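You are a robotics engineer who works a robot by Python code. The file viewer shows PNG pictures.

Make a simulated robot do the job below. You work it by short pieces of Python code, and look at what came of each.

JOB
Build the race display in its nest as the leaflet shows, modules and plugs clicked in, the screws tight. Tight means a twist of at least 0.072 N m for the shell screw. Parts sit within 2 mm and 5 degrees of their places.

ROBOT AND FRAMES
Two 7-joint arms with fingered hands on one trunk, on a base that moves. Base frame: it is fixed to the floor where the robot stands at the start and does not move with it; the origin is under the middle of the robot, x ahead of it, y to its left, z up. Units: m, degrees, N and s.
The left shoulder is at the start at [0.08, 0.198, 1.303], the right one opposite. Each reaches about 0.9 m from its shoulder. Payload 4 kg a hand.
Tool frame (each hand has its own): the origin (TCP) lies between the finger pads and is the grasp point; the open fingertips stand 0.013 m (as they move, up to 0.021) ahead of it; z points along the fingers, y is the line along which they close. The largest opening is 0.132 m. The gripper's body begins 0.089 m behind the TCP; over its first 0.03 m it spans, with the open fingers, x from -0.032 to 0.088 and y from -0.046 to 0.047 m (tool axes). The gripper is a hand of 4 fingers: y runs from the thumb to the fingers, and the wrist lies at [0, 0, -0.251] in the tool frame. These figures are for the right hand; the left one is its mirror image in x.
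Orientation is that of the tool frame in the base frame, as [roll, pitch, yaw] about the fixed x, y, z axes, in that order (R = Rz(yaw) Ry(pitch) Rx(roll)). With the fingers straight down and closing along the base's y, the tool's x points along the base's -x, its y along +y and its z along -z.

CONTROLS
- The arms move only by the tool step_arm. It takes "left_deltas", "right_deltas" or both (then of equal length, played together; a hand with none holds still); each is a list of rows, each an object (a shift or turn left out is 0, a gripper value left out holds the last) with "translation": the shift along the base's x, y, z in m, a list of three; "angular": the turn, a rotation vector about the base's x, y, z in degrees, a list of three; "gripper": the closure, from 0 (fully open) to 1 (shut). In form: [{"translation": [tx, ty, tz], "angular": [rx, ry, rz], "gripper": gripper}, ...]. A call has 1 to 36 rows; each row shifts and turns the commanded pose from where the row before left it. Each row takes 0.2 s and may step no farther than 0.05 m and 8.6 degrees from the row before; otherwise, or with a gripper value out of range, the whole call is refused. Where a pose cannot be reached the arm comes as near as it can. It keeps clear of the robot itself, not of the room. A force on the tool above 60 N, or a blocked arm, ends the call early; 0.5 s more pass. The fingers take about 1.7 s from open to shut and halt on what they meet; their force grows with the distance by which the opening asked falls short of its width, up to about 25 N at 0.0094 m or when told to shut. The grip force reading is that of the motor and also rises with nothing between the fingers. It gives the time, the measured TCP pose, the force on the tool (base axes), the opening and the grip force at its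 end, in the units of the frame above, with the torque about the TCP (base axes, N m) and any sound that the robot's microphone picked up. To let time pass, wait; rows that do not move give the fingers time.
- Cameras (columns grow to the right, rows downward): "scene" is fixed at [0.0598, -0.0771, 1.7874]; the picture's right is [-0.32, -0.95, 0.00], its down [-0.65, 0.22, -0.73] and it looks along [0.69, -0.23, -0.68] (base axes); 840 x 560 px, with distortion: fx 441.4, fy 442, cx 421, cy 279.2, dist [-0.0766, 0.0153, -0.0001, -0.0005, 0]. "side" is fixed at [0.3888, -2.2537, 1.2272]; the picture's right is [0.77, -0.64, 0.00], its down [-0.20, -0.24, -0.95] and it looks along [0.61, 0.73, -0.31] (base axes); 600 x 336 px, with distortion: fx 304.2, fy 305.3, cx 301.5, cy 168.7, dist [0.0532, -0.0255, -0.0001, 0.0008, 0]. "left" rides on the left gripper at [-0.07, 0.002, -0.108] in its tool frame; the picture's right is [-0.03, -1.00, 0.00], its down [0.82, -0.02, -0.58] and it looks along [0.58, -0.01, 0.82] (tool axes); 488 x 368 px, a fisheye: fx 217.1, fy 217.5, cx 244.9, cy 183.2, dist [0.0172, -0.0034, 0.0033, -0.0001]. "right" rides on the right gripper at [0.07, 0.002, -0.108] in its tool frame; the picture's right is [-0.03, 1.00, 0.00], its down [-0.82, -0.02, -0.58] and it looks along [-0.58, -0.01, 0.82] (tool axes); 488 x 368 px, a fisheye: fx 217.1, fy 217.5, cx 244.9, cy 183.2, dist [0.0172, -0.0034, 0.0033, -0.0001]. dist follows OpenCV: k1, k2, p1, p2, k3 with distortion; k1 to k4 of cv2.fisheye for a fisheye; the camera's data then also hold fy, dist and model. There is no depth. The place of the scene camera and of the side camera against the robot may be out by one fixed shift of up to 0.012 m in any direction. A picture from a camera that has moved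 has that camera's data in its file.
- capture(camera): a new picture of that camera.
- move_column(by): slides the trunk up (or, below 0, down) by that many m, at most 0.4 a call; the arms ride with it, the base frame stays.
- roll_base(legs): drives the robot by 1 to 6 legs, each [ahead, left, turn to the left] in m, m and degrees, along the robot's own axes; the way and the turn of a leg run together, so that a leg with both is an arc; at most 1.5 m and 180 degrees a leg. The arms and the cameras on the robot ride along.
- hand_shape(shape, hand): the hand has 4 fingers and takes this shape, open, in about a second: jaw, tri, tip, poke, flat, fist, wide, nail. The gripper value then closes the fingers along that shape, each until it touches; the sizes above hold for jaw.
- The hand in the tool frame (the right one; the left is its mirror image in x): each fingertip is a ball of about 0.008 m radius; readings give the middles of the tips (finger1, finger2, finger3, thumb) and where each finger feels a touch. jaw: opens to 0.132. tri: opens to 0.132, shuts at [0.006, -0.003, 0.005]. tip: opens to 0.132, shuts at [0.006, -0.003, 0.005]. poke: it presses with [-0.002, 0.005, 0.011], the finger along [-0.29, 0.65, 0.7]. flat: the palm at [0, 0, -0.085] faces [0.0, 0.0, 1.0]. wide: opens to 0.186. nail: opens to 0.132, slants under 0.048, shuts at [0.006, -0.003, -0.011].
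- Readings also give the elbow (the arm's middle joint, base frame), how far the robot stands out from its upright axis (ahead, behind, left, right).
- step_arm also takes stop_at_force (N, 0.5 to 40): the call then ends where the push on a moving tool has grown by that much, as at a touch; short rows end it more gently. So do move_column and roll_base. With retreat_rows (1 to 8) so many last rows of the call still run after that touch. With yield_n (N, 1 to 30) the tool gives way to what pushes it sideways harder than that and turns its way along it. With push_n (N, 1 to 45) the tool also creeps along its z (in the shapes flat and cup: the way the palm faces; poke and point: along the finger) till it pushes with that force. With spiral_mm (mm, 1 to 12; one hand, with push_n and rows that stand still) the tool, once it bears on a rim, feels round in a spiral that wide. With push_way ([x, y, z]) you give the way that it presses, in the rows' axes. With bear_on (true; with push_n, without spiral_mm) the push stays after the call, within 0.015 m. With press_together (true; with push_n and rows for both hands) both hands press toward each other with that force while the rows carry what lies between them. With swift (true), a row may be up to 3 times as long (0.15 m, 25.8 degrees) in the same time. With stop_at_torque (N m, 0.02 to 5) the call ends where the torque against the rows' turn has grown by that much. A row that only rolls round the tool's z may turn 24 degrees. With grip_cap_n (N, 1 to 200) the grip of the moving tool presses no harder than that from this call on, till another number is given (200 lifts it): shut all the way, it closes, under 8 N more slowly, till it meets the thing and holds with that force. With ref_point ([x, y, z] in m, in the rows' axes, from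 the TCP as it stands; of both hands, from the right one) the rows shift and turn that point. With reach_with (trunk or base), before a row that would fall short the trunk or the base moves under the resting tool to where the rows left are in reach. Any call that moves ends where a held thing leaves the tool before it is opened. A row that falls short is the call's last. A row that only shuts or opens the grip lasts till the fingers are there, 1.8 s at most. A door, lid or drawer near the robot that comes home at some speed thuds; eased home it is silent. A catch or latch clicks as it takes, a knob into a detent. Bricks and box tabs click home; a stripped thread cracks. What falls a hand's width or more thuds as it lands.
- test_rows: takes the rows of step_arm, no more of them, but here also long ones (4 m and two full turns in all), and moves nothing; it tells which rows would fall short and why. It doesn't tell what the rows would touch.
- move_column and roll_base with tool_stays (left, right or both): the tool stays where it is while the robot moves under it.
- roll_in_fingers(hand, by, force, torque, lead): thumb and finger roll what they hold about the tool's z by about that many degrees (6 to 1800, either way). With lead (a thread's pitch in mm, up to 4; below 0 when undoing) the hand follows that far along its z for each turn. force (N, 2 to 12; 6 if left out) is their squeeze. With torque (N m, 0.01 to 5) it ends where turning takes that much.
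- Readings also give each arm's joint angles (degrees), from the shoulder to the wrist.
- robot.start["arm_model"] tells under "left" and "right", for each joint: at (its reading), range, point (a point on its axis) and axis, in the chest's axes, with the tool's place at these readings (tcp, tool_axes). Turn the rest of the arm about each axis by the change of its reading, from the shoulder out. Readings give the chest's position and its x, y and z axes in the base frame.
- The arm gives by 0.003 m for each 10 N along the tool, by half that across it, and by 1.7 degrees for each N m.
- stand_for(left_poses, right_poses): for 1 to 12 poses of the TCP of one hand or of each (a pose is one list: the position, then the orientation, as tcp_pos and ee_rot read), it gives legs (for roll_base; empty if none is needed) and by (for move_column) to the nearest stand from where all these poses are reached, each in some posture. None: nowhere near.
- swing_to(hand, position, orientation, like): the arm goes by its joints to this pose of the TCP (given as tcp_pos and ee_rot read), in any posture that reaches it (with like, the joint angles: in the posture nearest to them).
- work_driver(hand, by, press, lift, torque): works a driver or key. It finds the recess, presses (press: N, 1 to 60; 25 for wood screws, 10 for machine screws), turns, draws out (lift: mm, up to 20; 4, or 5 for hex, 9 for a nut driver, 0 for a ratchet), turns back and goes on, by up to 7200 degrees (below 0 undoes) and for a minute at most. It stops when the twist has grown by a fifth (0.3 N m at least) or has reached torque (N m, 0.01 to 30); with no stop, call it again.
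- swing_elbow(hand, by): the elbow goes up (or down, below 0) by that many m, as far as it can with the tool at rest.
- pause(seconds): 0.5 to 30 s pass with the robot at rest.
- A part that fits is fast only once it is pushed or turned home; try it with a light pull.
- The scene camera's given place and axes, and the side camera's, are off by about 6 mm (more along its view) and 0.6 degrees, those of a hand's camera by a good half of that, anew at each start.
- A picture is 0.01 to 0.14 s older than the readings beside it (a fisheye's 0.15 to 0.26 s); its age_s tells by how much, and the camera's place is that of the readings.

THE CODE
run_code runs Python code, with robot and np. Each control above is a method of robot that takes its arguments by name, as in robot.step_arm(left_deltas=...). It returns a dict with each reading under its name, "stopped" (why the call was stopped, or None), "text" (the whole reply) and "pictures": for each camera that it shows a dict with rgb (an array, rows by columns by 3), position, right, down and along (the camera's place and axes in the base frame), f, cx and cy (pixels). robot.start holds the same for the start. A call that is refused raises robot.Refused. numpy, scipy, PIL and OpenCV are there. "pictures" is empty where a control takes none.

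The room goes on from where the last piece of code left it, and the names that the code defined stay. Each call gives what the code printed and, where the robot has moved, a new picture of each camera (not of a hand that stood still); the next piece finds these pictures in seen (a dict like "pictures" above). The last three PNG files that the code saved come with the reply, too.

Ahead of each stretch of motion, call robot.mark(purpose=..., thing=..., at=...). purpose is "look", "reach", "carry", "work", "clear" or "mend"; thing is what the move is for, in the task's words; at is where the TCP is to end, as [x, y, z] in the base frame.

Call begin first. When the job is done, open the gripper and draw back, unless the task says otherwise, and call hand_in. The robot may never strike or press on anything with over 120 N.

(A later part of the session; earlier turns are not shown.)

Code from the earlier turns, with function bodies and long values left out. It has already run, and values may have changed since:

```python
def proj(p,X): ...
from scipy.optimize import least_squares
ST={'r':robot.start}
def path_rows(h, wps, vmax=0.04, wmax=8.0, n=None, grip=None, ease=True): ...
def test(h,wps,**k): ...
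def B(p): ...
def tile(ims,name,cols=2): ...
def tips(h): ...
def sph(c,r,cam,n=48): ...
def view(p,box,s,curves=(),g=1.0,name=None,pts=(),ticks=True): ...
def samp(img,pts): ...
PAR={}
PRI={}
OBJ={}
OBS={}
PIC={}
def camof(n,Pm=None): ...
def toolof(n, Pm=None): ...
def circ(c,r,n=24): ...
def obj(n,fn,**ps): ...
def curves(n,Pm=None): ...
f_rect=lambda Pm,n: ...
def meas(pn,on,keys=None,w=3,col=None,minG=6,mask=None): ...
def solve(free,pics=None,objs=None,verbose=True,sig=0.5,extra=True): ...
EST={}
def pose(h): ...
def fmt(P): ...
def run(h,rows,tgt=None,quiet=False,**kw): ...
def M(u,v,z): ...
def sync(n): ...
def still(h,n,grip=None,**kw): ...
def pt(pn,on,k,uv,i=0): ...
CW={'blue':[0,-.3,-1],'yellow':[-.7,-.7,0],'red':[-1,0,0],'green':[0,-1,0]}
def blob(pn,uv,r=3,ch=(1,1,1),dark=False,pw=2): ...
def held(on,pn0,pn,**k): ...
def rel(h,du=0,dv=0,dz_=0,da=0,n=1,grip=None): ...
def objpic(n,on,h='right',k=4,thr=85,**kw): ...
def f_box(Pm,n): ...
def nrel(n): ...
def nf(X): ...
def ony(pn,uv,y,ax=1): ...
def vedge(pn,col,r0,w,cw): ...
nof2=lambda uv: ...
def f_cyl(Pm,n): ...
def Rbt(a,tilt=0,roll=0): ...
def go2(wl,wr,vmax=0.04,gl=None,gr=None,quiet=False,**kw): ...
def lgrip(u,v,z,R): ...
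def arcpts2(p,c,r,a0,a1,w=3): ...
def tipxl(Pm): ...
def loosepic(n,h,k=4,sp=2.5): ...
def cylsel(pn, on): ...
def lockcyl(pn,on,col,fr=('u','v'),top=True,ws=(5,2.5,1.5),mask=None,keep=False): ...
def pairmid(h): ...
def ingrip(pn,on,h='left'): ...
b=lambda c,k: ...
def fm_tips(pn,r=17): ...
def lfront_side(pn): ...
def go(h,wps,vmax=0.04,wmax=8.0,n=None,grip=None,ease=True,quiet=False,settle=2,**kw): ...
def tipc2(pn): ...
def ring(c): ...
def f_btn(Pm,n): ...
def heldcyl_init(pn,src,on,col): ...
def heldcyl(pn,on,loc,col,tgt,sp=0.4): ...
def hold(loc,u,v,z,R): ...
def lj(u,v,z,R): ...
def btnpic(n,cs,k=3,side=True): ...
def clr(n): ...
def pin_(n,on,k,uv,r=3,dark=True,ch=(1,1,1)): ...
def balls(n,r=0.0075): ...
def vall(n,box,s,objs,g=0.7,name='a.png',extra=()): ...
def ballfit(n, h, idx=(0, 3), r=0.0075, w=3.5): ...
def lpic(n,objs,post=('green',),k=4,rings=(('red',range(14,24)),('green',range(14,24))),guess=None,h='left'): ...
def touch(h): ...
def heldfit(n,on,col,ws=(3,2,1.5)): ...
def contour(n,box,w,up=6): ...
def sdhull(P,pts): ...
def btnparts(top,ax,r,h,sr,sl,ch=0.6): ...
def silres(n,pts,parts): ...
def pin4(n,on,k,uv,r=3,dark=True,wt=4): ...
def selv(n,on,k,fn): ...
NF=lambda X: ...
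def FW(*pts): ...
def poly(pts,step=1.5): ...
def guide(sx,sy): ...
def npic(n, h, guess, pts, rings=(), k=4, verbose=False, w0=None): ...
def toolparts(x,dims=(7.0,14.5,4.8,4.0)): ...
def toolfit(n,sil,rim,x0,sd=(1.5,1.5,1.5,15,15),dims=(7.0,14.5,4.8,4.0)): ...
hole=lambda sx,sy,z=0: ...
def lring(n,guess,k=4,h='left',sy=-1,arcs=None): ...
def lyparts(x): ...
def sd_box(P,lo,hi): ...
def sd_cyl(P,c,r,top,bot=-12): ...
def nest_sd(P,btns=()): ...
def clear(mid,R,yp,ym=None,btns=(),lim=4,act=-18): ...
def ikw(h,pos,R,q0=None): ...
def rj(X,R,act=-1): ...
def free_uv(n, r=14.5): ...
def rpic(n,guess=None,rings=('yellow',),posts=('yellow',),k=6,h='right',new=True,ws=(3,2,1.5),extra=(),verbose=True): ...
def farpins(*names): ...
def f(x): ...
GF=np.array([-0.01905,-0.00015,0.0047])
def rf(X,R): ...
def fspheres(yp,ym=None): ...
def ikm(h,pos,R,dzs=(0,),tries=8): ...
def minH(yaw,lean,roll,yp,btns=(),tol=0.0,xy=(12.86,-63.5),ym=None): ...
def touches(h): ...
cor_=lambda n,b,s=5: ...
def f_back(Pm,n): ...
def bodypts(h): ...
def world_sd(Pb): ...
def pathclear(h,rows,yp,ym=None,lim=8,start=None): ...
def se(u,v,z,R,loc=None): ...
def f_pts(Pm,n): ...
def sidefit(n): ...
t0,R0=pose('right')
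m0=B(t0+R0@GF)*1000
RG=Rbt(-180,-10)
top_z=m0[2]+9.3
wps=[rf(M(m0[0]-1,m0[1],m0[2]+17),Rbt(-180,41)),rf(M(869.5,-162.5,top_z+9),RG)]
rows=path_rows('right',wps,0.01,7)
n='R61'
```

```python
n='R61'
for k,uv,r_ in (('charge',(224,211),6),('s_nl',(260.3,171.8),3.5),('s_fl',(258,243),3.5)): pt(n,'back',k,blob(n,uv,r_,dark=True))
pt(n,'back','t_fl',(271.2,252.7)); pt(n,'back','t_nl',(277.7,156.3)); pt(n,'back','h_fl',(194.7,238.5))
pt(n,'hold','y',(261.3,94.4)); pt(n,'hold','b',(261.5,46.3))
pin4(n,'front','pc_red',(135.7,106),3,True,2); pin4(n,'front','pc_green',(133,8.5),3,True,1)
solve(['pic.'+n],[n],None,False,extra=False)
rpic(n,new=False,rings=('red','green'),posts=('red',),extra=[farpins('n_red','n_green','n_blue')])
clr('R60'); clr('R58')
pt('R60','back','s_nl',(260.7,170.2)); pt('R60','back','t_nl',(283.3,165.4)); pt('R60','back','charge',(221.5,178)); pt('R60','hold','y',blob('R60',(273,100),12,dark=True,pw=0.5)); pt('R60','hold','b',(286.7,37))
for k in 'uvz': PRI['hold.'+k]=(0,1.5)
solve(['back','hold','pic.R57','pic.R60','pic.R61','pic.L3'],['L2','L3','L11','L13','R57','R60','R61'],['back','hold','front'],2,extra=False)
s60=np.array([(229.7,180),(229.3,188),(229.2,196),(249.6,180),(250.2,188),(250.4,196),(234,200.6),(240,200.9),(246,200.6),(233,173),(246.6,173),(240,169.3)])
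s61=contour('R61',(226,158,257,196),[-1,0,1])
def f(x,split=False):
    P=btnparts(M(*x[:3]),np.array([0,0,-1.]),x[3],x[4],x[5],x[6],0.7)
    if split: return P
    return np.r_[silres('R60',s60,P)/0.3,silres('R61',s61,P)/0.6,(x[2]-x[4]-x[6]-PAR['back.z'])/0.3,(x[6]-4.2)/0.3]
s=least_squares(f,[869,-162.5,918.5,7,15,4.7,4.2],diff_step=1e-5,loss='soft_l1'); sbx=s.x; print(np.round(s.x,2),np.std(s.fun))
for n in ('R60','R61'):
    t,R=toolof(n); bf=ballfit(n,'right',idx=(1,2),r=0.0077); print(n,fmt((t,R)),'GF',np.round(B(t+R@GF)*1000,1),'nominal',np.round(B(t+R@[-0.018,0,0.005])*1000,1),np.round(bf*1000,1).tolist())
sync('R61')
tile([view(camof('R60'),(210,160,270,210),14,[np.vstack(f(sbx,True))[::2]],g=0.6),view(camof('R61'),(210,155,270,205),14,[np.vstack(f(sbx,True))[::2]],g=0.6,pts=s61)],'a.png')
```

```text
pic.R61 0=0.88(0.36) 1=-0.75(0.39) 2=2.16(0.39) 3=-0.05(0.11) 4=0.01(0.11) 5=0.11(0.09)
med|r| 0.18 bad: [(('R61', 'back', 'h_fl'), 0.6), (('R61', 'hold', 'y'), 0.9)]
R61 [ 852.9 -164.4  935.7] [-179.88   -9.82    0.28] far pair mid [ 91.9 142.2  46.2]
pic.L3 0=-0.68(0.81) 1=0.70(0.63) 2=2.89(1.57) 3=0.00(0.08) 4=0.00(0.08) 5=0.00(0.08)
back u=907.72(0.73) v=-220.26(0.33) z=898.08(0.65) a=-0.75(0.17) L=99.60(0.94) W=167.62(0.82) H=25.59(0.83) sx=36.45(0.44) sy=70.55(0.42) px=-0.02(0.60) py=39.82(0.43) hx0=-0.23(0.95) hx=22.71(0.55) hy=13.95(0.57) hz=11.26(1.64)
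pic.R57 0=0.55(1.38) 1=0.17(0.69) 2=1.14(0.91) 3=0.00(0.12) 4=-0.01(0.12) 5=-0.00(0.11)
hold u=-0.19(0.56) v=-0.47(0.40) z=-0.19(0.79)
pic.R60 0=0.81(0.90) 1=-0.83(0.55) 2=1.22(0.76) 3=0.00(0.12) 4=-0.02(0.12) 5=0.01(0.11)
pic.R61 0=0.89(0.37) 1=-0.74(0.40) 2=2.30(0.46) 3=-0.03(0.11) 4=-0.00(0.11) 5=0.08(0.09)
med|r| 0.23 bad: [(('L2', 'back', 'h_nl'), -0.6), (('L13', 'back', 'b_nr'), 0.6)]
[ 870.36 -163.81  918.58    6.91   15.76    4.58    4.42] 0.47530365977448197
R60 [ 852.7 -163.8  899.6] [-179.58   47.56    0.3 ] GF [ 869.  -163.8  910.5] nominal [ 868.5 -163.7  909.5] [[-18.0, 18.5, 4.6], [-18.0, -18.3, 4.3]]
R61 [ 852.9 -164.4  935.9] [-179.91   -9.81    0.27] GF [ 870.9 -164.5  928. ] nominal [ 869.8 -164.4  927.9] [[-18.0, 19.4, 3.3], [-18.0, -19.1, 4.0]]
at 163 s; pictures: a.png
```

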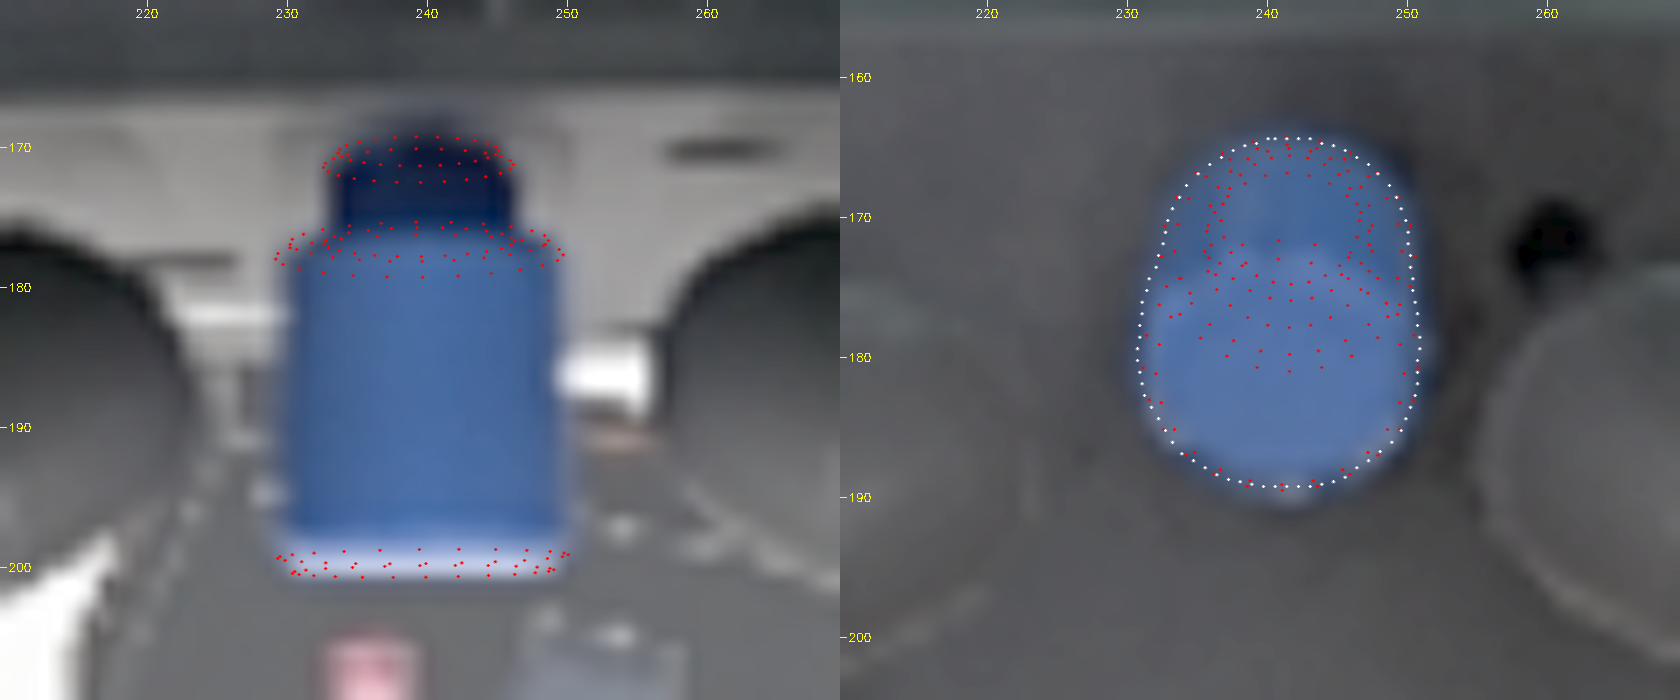

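```python
GF=np.array([-0.0181,0.0,0.0036]); DIM=(6.95,15.7,4.6,4.4)
tg=rf(M(870.4,-163.8,917.6),RG)
go('right',[tg],vmax=0.005)
def toppic(n,guess):
    clr(n); loosepic(n,'right',4,1.5); d=(guess-toolof(n)[0])*1000
    for i in range(3): PAR[f'pic.{n}.{i}']=d[i]
    for it in range(2):
        q=camof(n); C=curves('back')
        for k,r_ in (('charge',6.5),('s_fl',4)): pt(n,'back',k,blob(n,proj(q,C[k])[0],r_,dark=True))
        pin4(n,'front','pc_red',proj(q,curves('front')['pc_red'])[0],3.5,True,2)
        solve(['pic.'+n],[n],None,False,extra=False)
    rpic(n,new=False,rings=('red','green'),posts=('red',),extra=[farpins('n_red','n_green')],ws=(2,1.5))
n='R62'; toppic(n,tg[0]); t,R=toolof(n); bf=ballfit(n,'right',idx=(1,2),r=0.0077)
print('pair',np.round(B(t+R@GF)*1000,1),np.round(B(t+R@bf.mean(0))*1000,1),np.round(bf*1000,1).tolist())
view(camof(n),(195,155,285,215),14,[np.vstack(f(sbx,True))[::2],np.vstack([sph(t+R@b_,0.0077,camof(n)['position'],24) for b_ in bf])],g=0.6,name='a.png')
```

```text
t=164.2 right cam [ 850.9 -161.4  924.3] [179.57  -9.7   -0.12] | read [ 851.2 -159.7  923.7] [179.5  -9.6  -0. ] | aim [ 853.2 -163.8  924.3] [180. -10.  -0.]
   F [-0.2 -0.8  0.3] T [0.01, 0.02, 0.0] open 0.0215 grip 0.1 q [-38.1, 42.2, 6.6, 41.6, 144.7, 120.8, 87.8]
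   > left_mean force: [0.14, -0.17, 0.2]
   > right_mean force: [0.15, 0.09, -0.27]
pic.R62 0=1.25(0.36) 1=-1.20(0.43) 2=1.20(0.54) 3=-0.06(0.11) 4=0.00(0.11) 5=0.04(0.10)
med|r| 0.25 bad: []
R62 [ 851.7 -163.   925.5] [179.6   -9.71  -0.06] far pair mid [ 90.8 143.5  36. ]
pair [ 869.  -163.1  918.9] [ 868.6 -162.9  917.2] [[-18.0, 15.9, 5.4], [-18.0, -15.5, 5.3]]
at 164 s; pictures: scene, right, side, a.png
```

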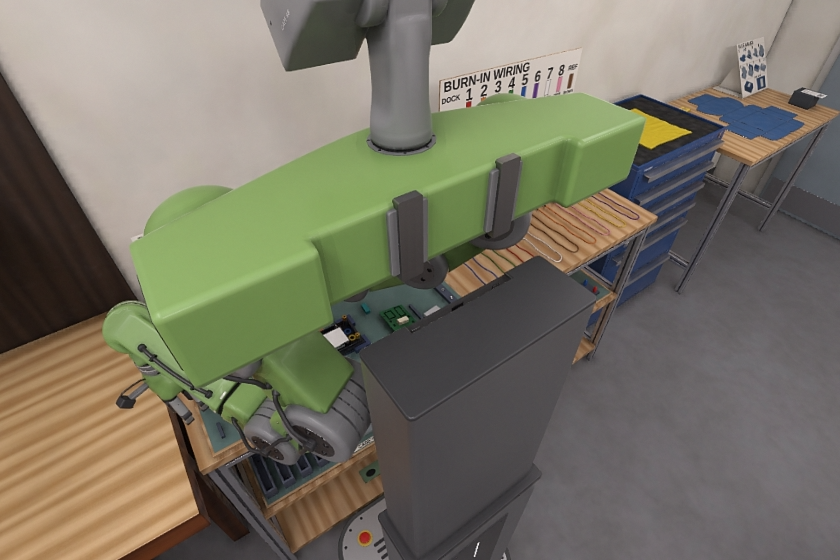

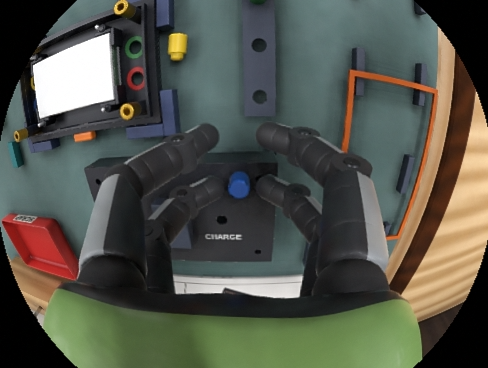

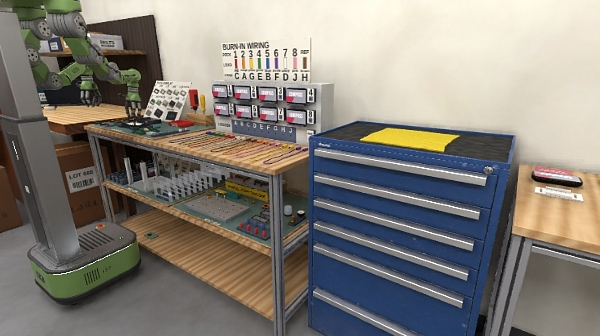

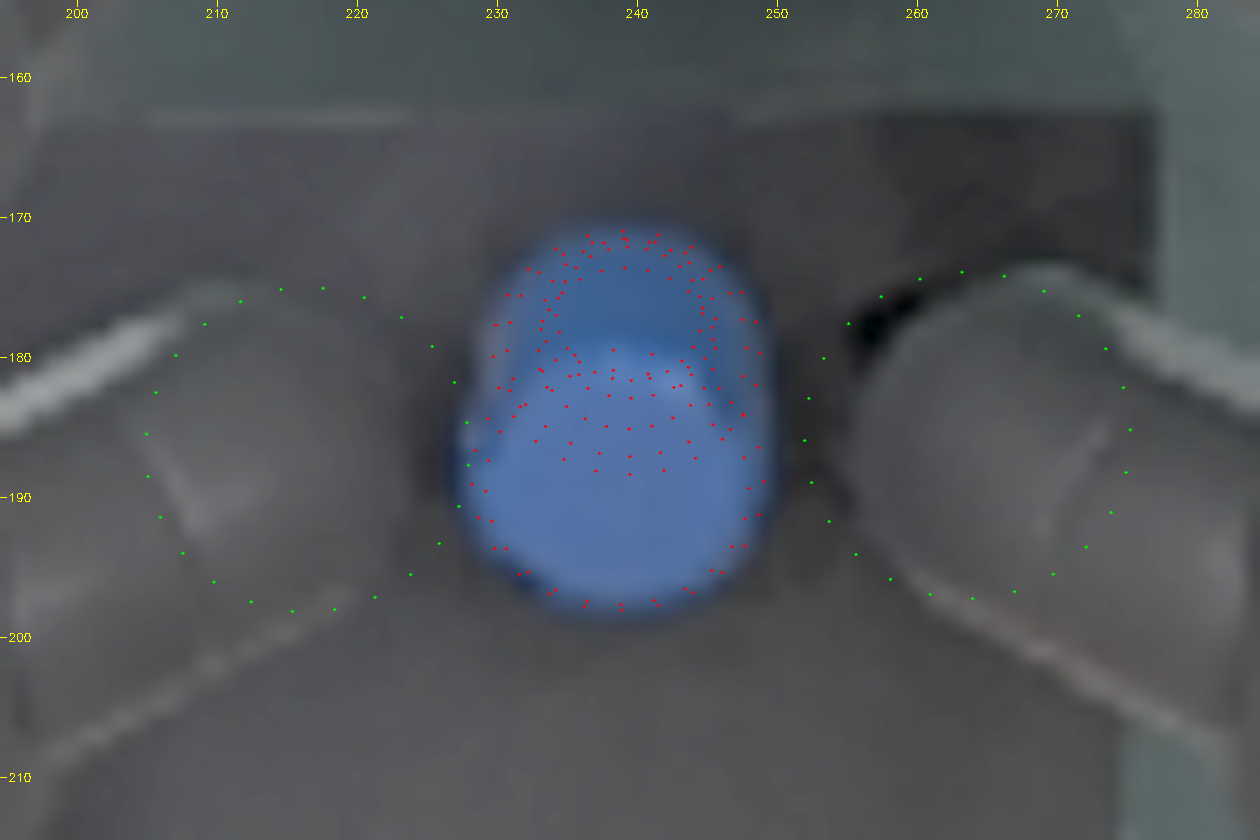

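```python
t0,R0=pose('right')
run('right',rel('right',1.4,-0.7,-1.3)+rel('right',n=1),quiet=True)
still('right',1,grip=1.0,grip_cap_n=3.5,quiet=True); still('right',2,grip=1.0)
n='R63'; toppic(n,t0+M(1.4,-0.7,-1.3)); t,R=toolof(n)
def gripinfo(h,idx):
    T=tips(h)*1000; C=touches(h); R=pose(h)[1]
    for i in idx:
        if C[i] is not None: d=np.array(C[i])*1000-T[i]; print('  tip',np.round(T[i],1),'touch',np.round(np.array(C[i])*1000,1),'vec in bench',np.round(B(R@d),1))
gripinfo('right',(1,2)); print('pair',np.round(B(t+R@GF)*1000,1))
view(camof(n),(195,155,285,215),14,[np.vstack(f(sbx,True))[::2]],g=0.6,name='a.png')
```

```text
t=167.4 right cam [ 852.8 -162.6  923.4] [179.47  -9.56   0.02] | read [ 852.3 -163.4  922.6] [179.5  -9.6  -0. ]
   F [0.2 0.  0.1] T [0.02, 0.01, -0.01] open 0.0011 grip 3.8 q [-37.9, 42.4, 6.3, 41.3, 144.9, 120.3, 87.9]
   > left_mean force: [-0.13, 0.07, -0.27]
   > right_mean force: [-0.03, 0.05, 0.1]
   > right_touch: [-, [-0.0196, 0.0064, 0.0048], [-0.0183, -0.0064, 0.0048], -]
pic.R63 0=0.76(0.36) 1=-1.25(0.43) 2=1.15(0.53) 3=-0.06(0.11) 4=0.01(0.11) 5=0.05(0.10)
med|r| 0.22 bad: []
R63 [ 853.1 -164.1  924.5] [179.51  -9.58   0.08] far pair mid [ 92.2 142.3  35. ]
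  tip [-17.7  13.1   4.8] touch [-19.6   6.4   4.8] vec in bench [ 1.8 -6.7 -0.3]
  tip [-17.4 -12.6   5.2] touch [-18.3  -6.4   4.8] vec in bench [1.  6.2 0.2]
pair [ 870.4 -164.2  917.9]
at 167 s; pictures: scene, right, side, a.png
```

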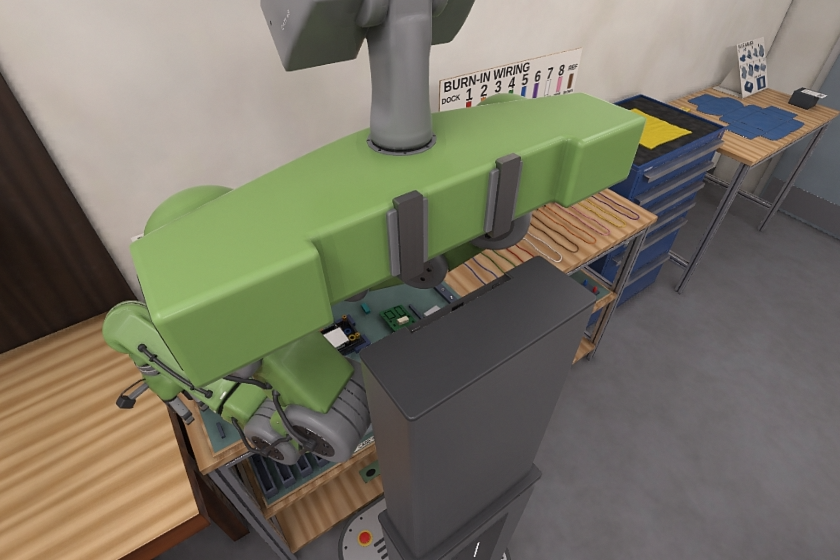

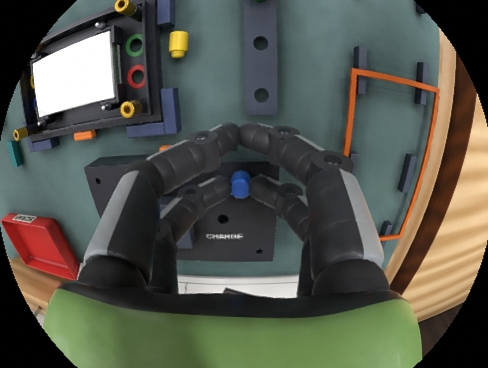

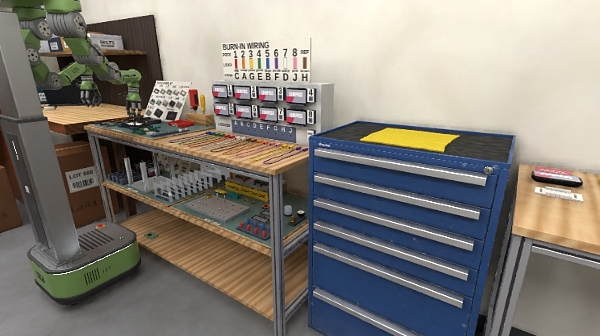

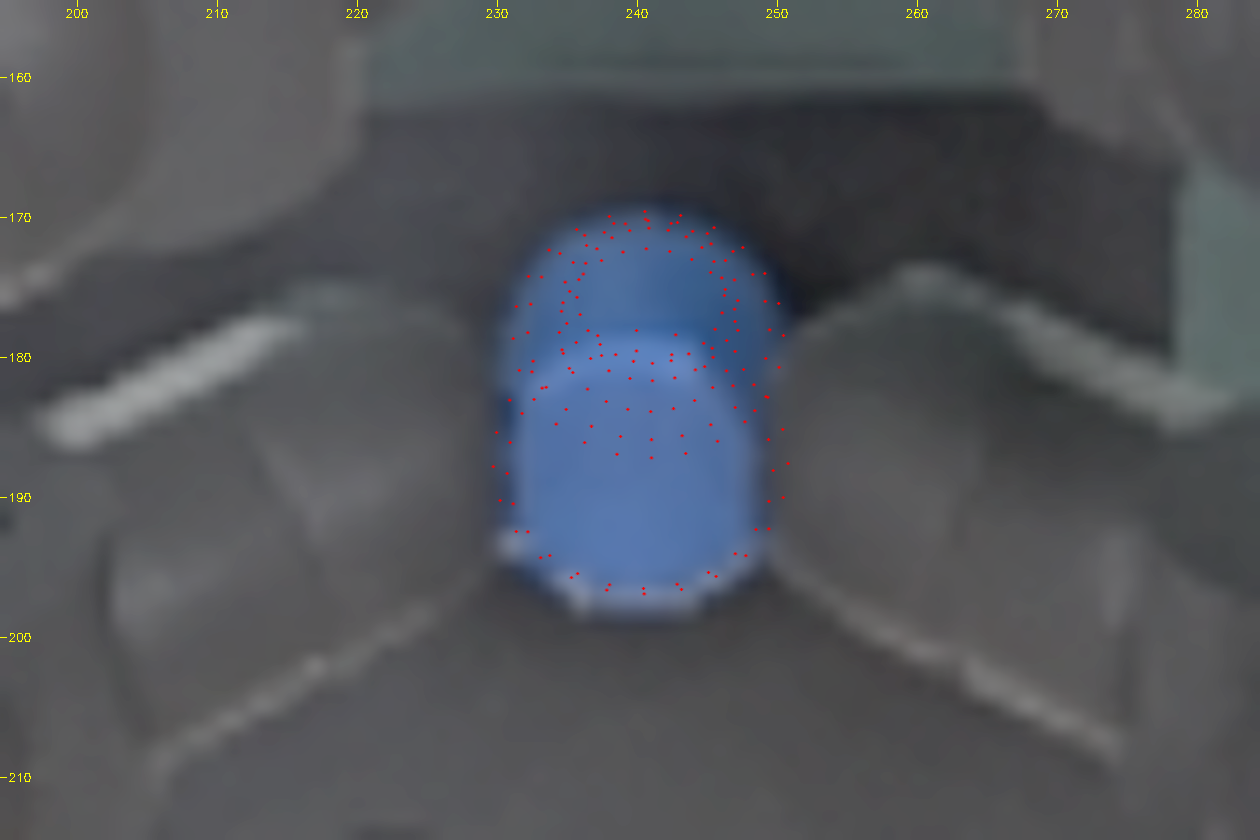

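```python
leb=R.T@(M(870.5,-163.9,898.5)-t); topl=R.T@(M(870.9,-163.9,918.6)-t); print(leb*1000,topl*1000)
RBl=Rbt(-74,-9.6)
def sen(x,y,z,R,loc=None): return (FW((x,y,z))[0]-R@(leb if loc is None else loc),R)
wps=[se(868,-166,918,R),se(800,-330,925,Rbt(-90,-9.6)),sen(12.86,-63.5,23,RBl)]
rows=path_rows('right',wps,0.025,7); print(len(rows),pathclear('right',rows,13,6.5)); test('right',wps,vmax=0.025,wmax=7)
print(pathclear('right',rel('right',0,0,-25.5,n=10),13,6.5,start=wps[-1],lim=3))
robot.mark(purpose='carry',thing='blue button',at=sen(12.86,-63.5,-2.5,RBl)[0].tolist())
go('right',wps,vmax=0.025,wmax=7)
n='R64'; rpic(n,wps[-1][0],rings=('yellow',),posts=('yellow',),extra=[farpins('n_red','n_green')],ws=(5,3,1.5)); t,R=toolof(n)
gripinfo('right',(1,2)); print('stem end',NF(t+R@leb))
def heldP(n,top=None,le=None): 
    t,R=toolof(n); top=topl if top is None else top; le=leb if le is None else le; return np.vstack(btnparts(t+R@top,R@(le-top),*DIM))[::2]
vall(n,(185,140,320,220),11,['front'],g=0.6,extra=[heldP(n)])
```

```text
[-21.4504   0.3681  22.7543] [-18.4985   0.345    2.8682]
18 {'post': (4.7, 17, 0)}
18 every row is in reach
right fingertips at the last pose, as now bent (base frame): [[0.873, -0.169, 0.926], [0.849, -0.142, 0.92], [0.871, -0.129, 0.92], [0.883, -0.163, 0.926]]
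{'post': (0.1, 9, 0), 'guide': (0.1, 9, 0), 'lip': (0.8, 9, 0)}
t=171.6 right cam [ 791.4 -384.7  929.6] [-73.77  -9.99  -0.4 ] | read [ 792.6 -384.8  928.8] [-73.7 -10.   -0.4] | aim [ 794.  -385.9  930.6] [-74.   -9.6  -0. ]
   F [-0.1  0.2 -0.8] T [-0.01, 0.0, -0.01] open 0.0015 grip 3.2 q [-27.0, -21.4, 59.8, 63.5, 122.6, 130.7, -38.7]
   > left_mean force: [-0.28, 0.37, 0.15]
   > right_mean force: [0.25, -0.25, 0.1]
   > right_touch: [-, [-0.0193, 0.0074, 0.005], [-0.0178, -0.0067, 0.0051], -]
pic.R64 0=0.14(0.48) 1=-0.09(0.60) 2=0.14(0.79) 3=0.01(0.11) 4=0.01(0.12) 5=0.01(0.11)
med|r| 0.07 bad: []
R64 [ 791.5 -384.8  929.7] [-73.76  -9.98  -0.4 ] far pair mid [ 10.8 -62.8  40.1]
  tip [-17.7  13.1   4.8] touch [-19.3   7.4   5. ] vec in bench [ 5.   3.1 -0.5]
  tip [-17.4 -12.6   5.2] touch [-17.8  -6.7   5.1] vec in bench [-5.8 -1.2  0.1]
stem end [ 10.2 -62.7  22. ]
at 172 s; pictures: scene, right, side, a.png
```

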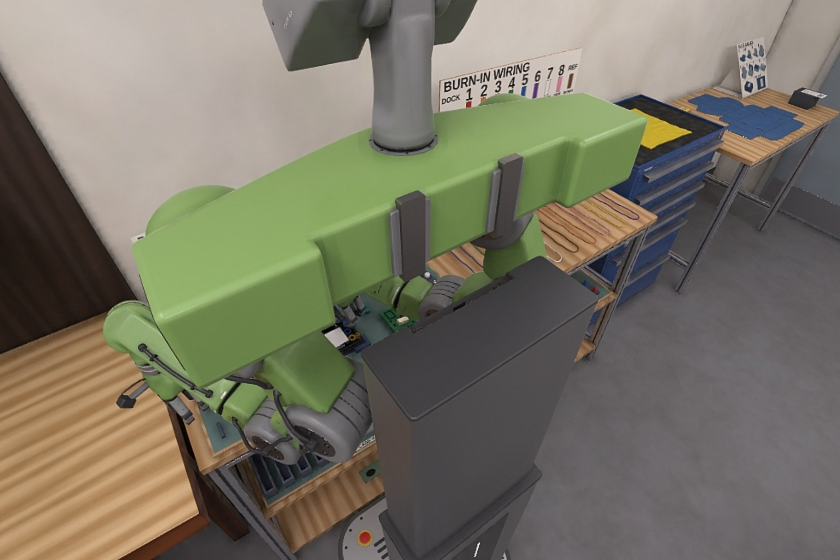

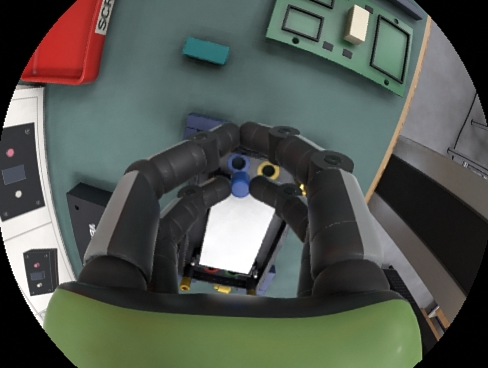

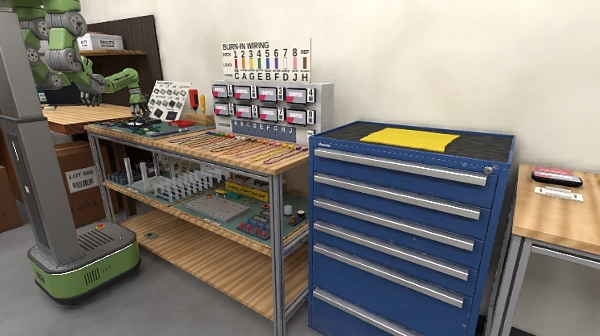

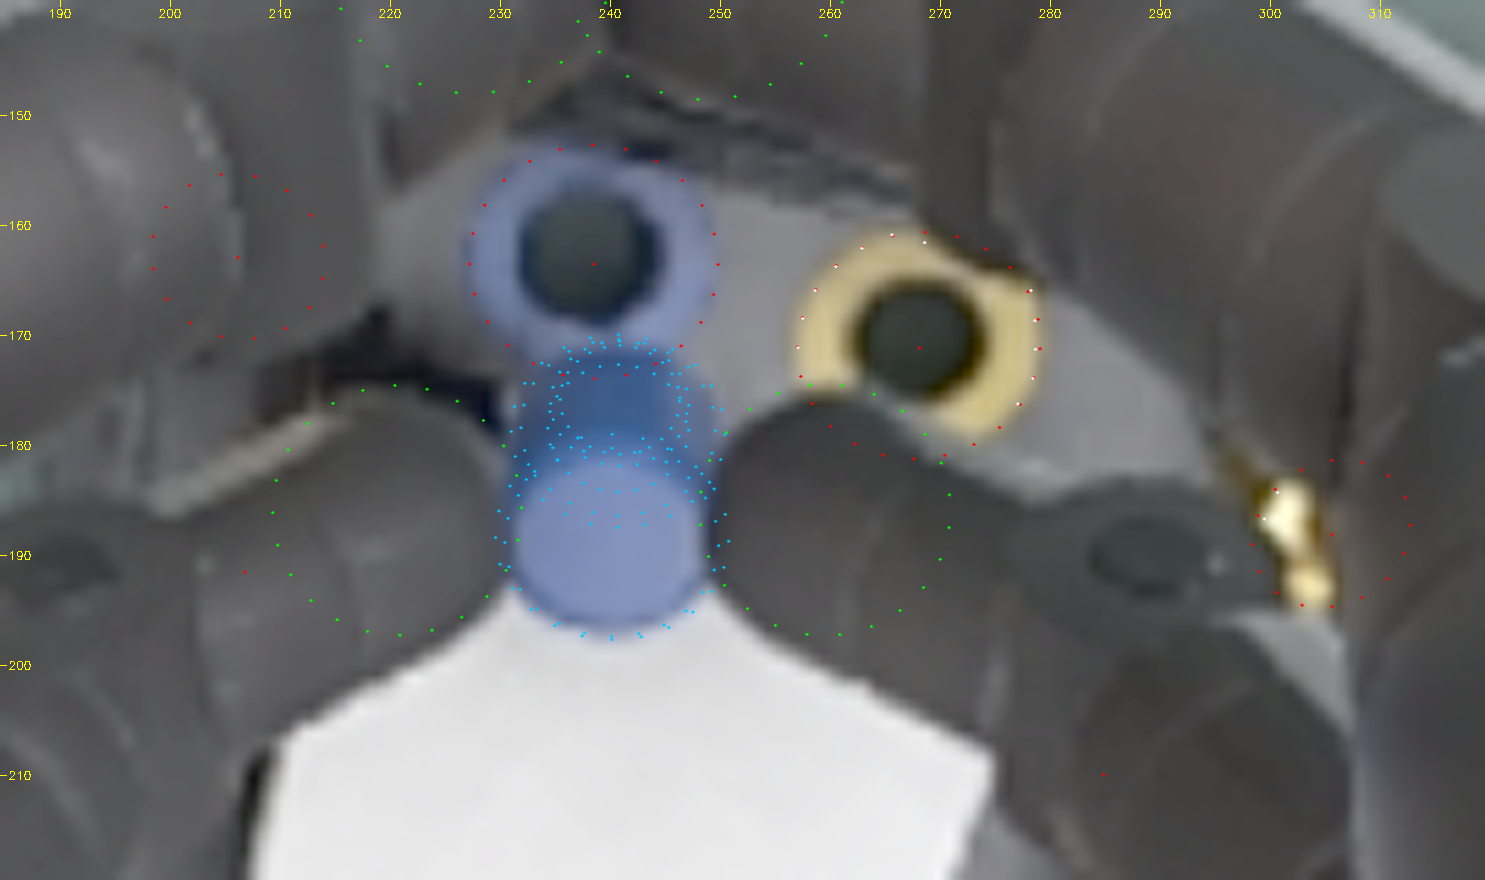

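```python
def ringsel(c,fn,minG=3):
    def e(n,w): meas(n,'front',[(c,selv(n,'front',c,fn))],w,CW[c],minG)
    return e
n='R64'; rpic(n,new=False,rings=('yellow',),posts=(),extra=[farpins('n_red','n_green'),ringsel('blue',lambda x,y:155<y<169)]); t,R=toolof(n); print(NF(t+R@leb))
w1=sen(12.4,-63.2,17,RBl); tg=sen(12.7,-63.4,3.2,RBl)
go('right',[w1,tg],vmax=0.006)
n='R65'; rpic(n,tg[0],rings=('yellow',),posts=(),extra=[farpins('n_red','n_green'),ringsel('blue',lambda x,y:y<172)]); t,R=toolof(n)
gripinfo('right',(1,2)); print('stem end',NF(t+R@leb))
vall(n,(205,150,295,210),15,['front'],g=0.6,extra=[heldP(n),FW(circ((12.86,-63.5,0),5.5,32))])
```

```text
pic.R64 0=0.18(0.44) 1=-0.03(0.54) 2=0.22(0.75) 3=0.00(0.11) 4=0.00(0.12) 5=0.01(0.11)
med|r| 0.16 bad: []
R64 [ 791.5 -384.8  929.8] [-73.76  -9.99  -0.4 ] far pair mid [ 10.8 -62.8  40.2]
[ 10.2 -62.6  22.1]
t=173.0 right cam [ 795.6 -385.4  909.7] [-73.91  -9.44   0.13] | read [ 795.2 -386.1  909.1] [-73.9  -9.5   0.2] | aim [ 793.8 -385.8  910.8] [-74.   -9.6  -0. ]
   F [-0.1 -0.2 -0.4] T [0.0, -0.02, 0.02] open 0.0015 grip 3.8 q [-26.4, -20.0, 55.6, 64.0, 126.1, 125.9, -35.7]
   > left_mean force: [-0.21, 0.06, 0.33]
   > right_mean force: [-0.06, 0.2, 0.25]
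   > right_touch: [-, [-0.0182, 0.0077, 0.0047], [-0.0191, -0.0068, 0.0055], -]
pic.R65 0=0.47(0.47) 1=-0.02(0.54) 2=0.18(0.84) 3=0.01(0.12) 4=-0.01(0.12) 5=0.01(0.11)
med|r| 0.3 bad: []
R65 [ 796.1 -385.5  909.9] [-73.9   -9.44   0.14] far pair mid [ 15.4 -63.4  20.4]
  tip [-17.7  13.1   4.8] touch [-18.2   7.7   4.7] vec in bench [5. 2. 0.]
  tip [-17.4 -12.6   5.2] touch [-19.1  -6.8   5.5] vec in bench [-6.  -0.  -0.6]
stem end [ 15.  -63.    2.3]
at 173 s; pictures: scene, right, side, a.png
```

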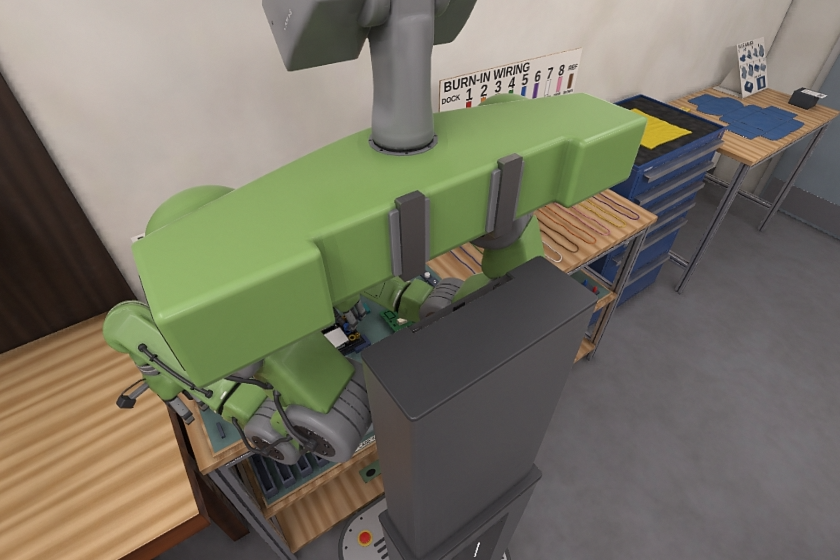

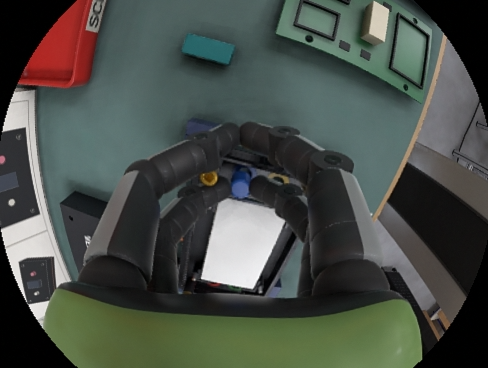

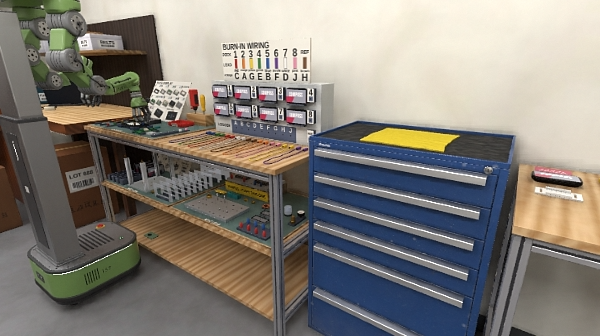

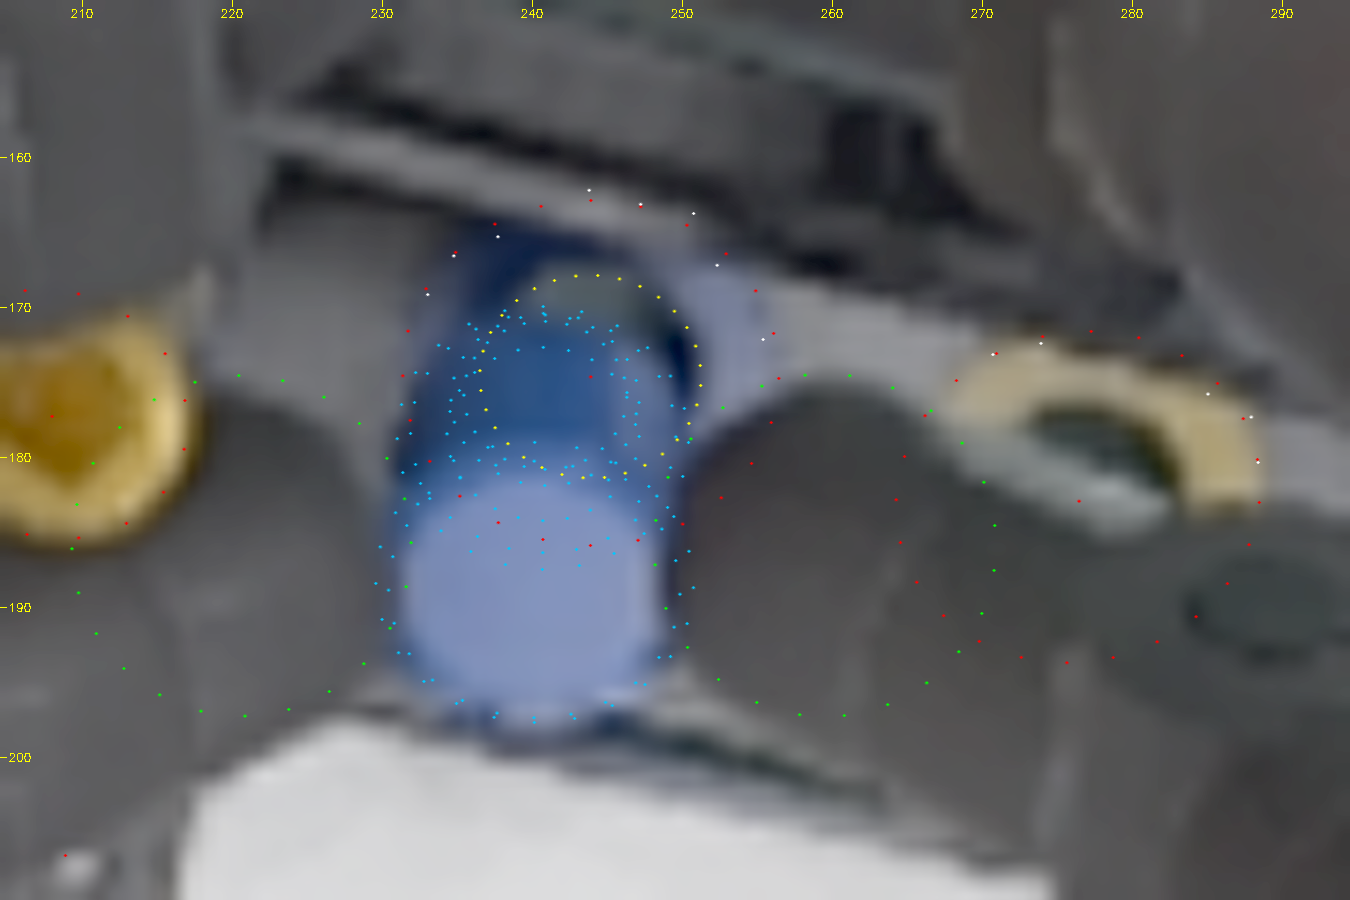

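```python
t0=pose('right')[0]
run('right',rel('right',-2.0,-0.5,0)+rel('right',0,0,-1.8)+rel('right',n=2))
n='R66'; rpic(n,t0+M(-2,-0.5,-1.8),rings=('yellow',),posts=('blue',),extra=[farpins('n_red','n_green')]); t,R=toolof(n)
gripinfo('right',(1,2)); print('stem end',NF(t+R@leb))
vall(n,(205,150,295,210),15,['front'],g=0.6,extra=[heldP(n),FW(circ((12.86,-63.5,0),5.5,32))])
```

```text
t=173.9 right cam [ 793.3 -384.7  906.7] [-73.93  -9.4    0.18] | read [ 794.5 -384.9  907.3] [-73.9  -9.5   0.2]
   F [-0.4  0.2 -0.4] T [0.02, 0.01, -0.03] open 0.0015 grip 4.1 q [-26.5, -20.2, 55.4, 64.2, 126.3, 125.6, -35.3]
   > left_mean force: [0.55, 0.0, 0.12]
   > right_mean force: [-0.11, -0.07, 0.04]
   > right_touch: [-, [-0.0184, 0.0067, 0.0053], [-0.0176, -0.0071, 0.0047], -]
pic.R66 0=1.71(0.44) 1=-1.26(0.60) 2=-0.30(1.19) 3=-0.01(0.12) 4=-0.01(0.12) 5=-0.00(0.11)
med|r| 0.4 bad: [(('R66', 'front', 'n_red'), 1.2)]
R66 [ 794.6 -386.4  906.4] [-73.93  -9.42   0.18] far pair mid [ 14.  -64.2  17. ]
  tip [-17.7  13.1   4.8] touch [-18.4   6.7   5.3] vec in bench [ 6.   2.4 -0.6]
  tip [-17.4 -12.6   5.2] touch [-17.6  -7.1   4.7] vec in bench [-5.4 -1.3  0.4]
stem end [ 13.5 -63.8  -1.1]
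at 174 s; pictures: scene, side, a.png
```

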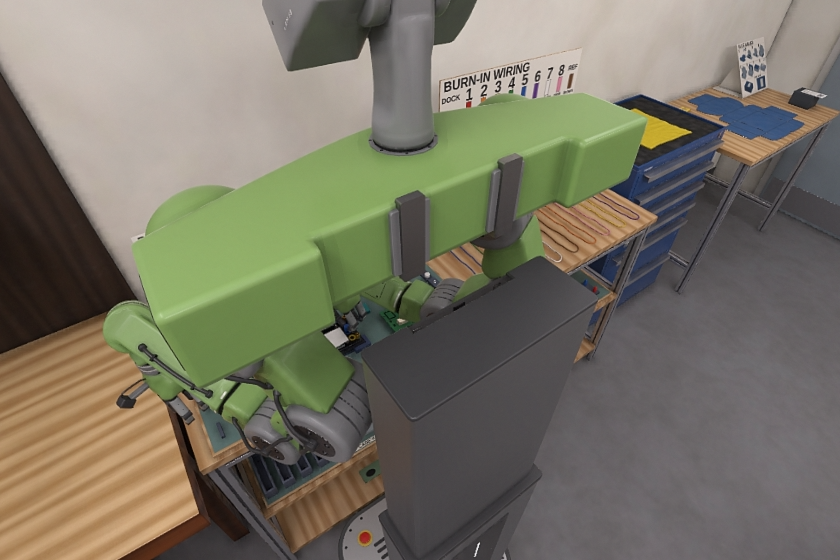

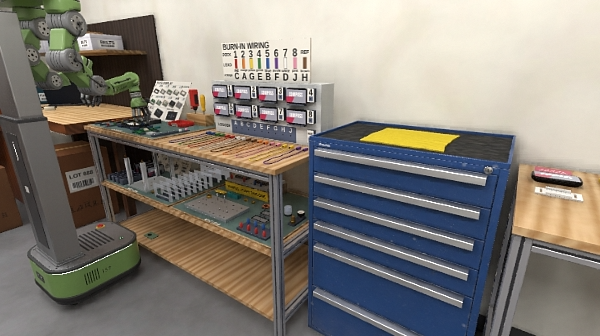

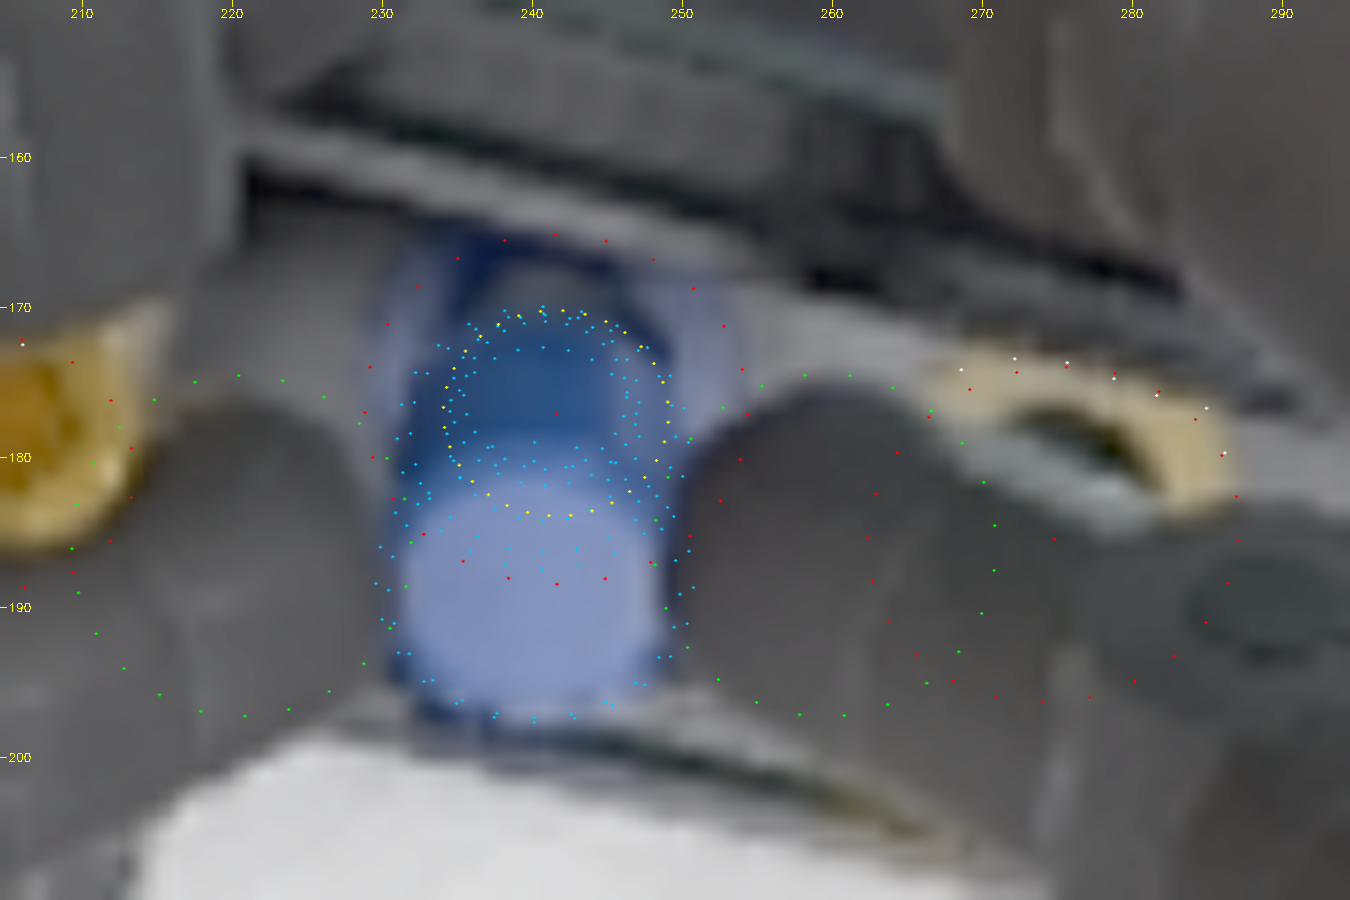

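```python
print(list(OBJ.keys()))
obj('ws',f_rect,u=(776.6,2),v=(-305.7,2),z=(894.0,2),a=(-0.5,2),L=(53.5,2),W=(97.5,2))
print({k:v.shape for k,v in curves('ws').items()})
def wsm(n,w):
    p=PIC[n]; f=p['f32'].mean(2); q=camof(n)
    meas(n,'ws',None,w,[-.58,-.58,-.58],25,mask=lambda uv:uv[:,1]<284)
    for k in [k for k in OBS if k[0]==n and k[1]=='ws']:
        i,e,nr=OBS[k]; ins=samp(p['f32'],e-3*nr).mean(1)>150; out=samp(p['f32'],e+3*nr).mean(1)<150; ok=ins&out
        if ok.sum()>=2: OBS[k]=(i[ok],e[ok],nr[ok])
        else: del OBS[k]
PN=['R47','R53','R54','R61','R62','R63','R64']
for w in (4,2):
    for n in PN: wsm(n,w)
    solve(['ws']+['pic.'+n for n in PN],PN,None,2 if w==2 else False,extra=False)
for n in ('R65','R66'):
    clr(n); rpic(n,new=False,rings=('yellow',),posts=(),extra=[wsm]); t,R=toolof(n); print('stem end',NF(t+R@leb))
vall(n,(190,150,310,295),9,['front','ws'],g=0.6,extra=[heldP(n),FW(circ((12.86,-63.5,0),5.5,32))])
```

```text
['glass', 'lcd', 'pink', 'white', 'front', 'hg', 'pg', 'hl', 'pl', 'dif', 'hd', 'byellow', 'bblue', 'bgreen', 'bred', 'bh', 'hb', 'back', 'hold', 'sb']
{'+x': (10, 3), '+y': (16, 3), '-x': (10, 3), '-y': (16, 3)}
pic.R47 0=0.61(0.41) 1=-0.23(0.38) 2=-0.47(0.60) 3=-0.03(0.11) 4=-0.01(0.12) 5=0.02(0.10)
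pic.R53 0=1.11(0.31) 1=0.50(0.32) 2=-0.75(0.59) 3=0.00(0.12) 4=-0.01(0.12) 5=0.02(0.11)
pic.R54 0=0.13(0.32) 1=0.65(0.32) 2=1.10(0.71) 3=0.01(0.12) 4=-0.00(0.12) 5=0.02(0.11)
pic.R61 0=0.89(0.36) 1=-0.71(0.33) 2=2.29(0.33) 3=-0.04(0.09) 4=-0.00(0.11) 5=0.09(0.08)
pic.R62 0=1.19(0.36) 1=-0.95(0.34) 2=1.46(0.48) 3=-0.10(0.10) 4=-0.01(0.11) 5=0.06(0.09)
pic.R63 0=0.73(0.35) 1=-1.19(0.33) 2=1.20(0.46) 3=-0.08(0.10) 4=0.01(0.11) 5=0.09(0.09)
pic.R64 0=0.08(0.43) 1=-0.04(0.53) 2=0.10(0.64) 3=0.00(0.11) 4=0.00(0.12) 5=0.03(0.10)
ws u=776.68(0.11) v=-306.22(0.18) z=894.40(0.22) a=-0.37(0.18) L=53.50(0.17) W=97.42(0.25)
med|r| 0.16 bad: [(('R54', 'ws', '-y'), -1.3)]
pic.R65 0=0.67(0.43) 1=-0.73(0.42) 2=0.29(0.61) 3=0.00(0.11) 4=-0.01(0.12) 5=0.00(0.11)
med|r| 0.16 bad: []
R65 [ 796.1 -386.2  910. ] [-73.91  -9.44   0.14] far pair mid [ 15.4 -64.1  20.5]
stem end [ 15.  -63.7   2.4]
pic.R66 0=1.12(0.44) 1=-1.17(0.42) 2=1.01(0.64) 3=0.02(0.11) 4=-0.01(0.12) 5=0.01(0.11)
med|r| 0.17 bad: []
R66 [ 794.1 -386.1  907.7] [-73.92  -9.4    0.2 ] far pair mid [ 13.4 -63.9  18.3]
stem end [ 13.  -63.5   0.2]
at 174 s; pictures: a.png
```

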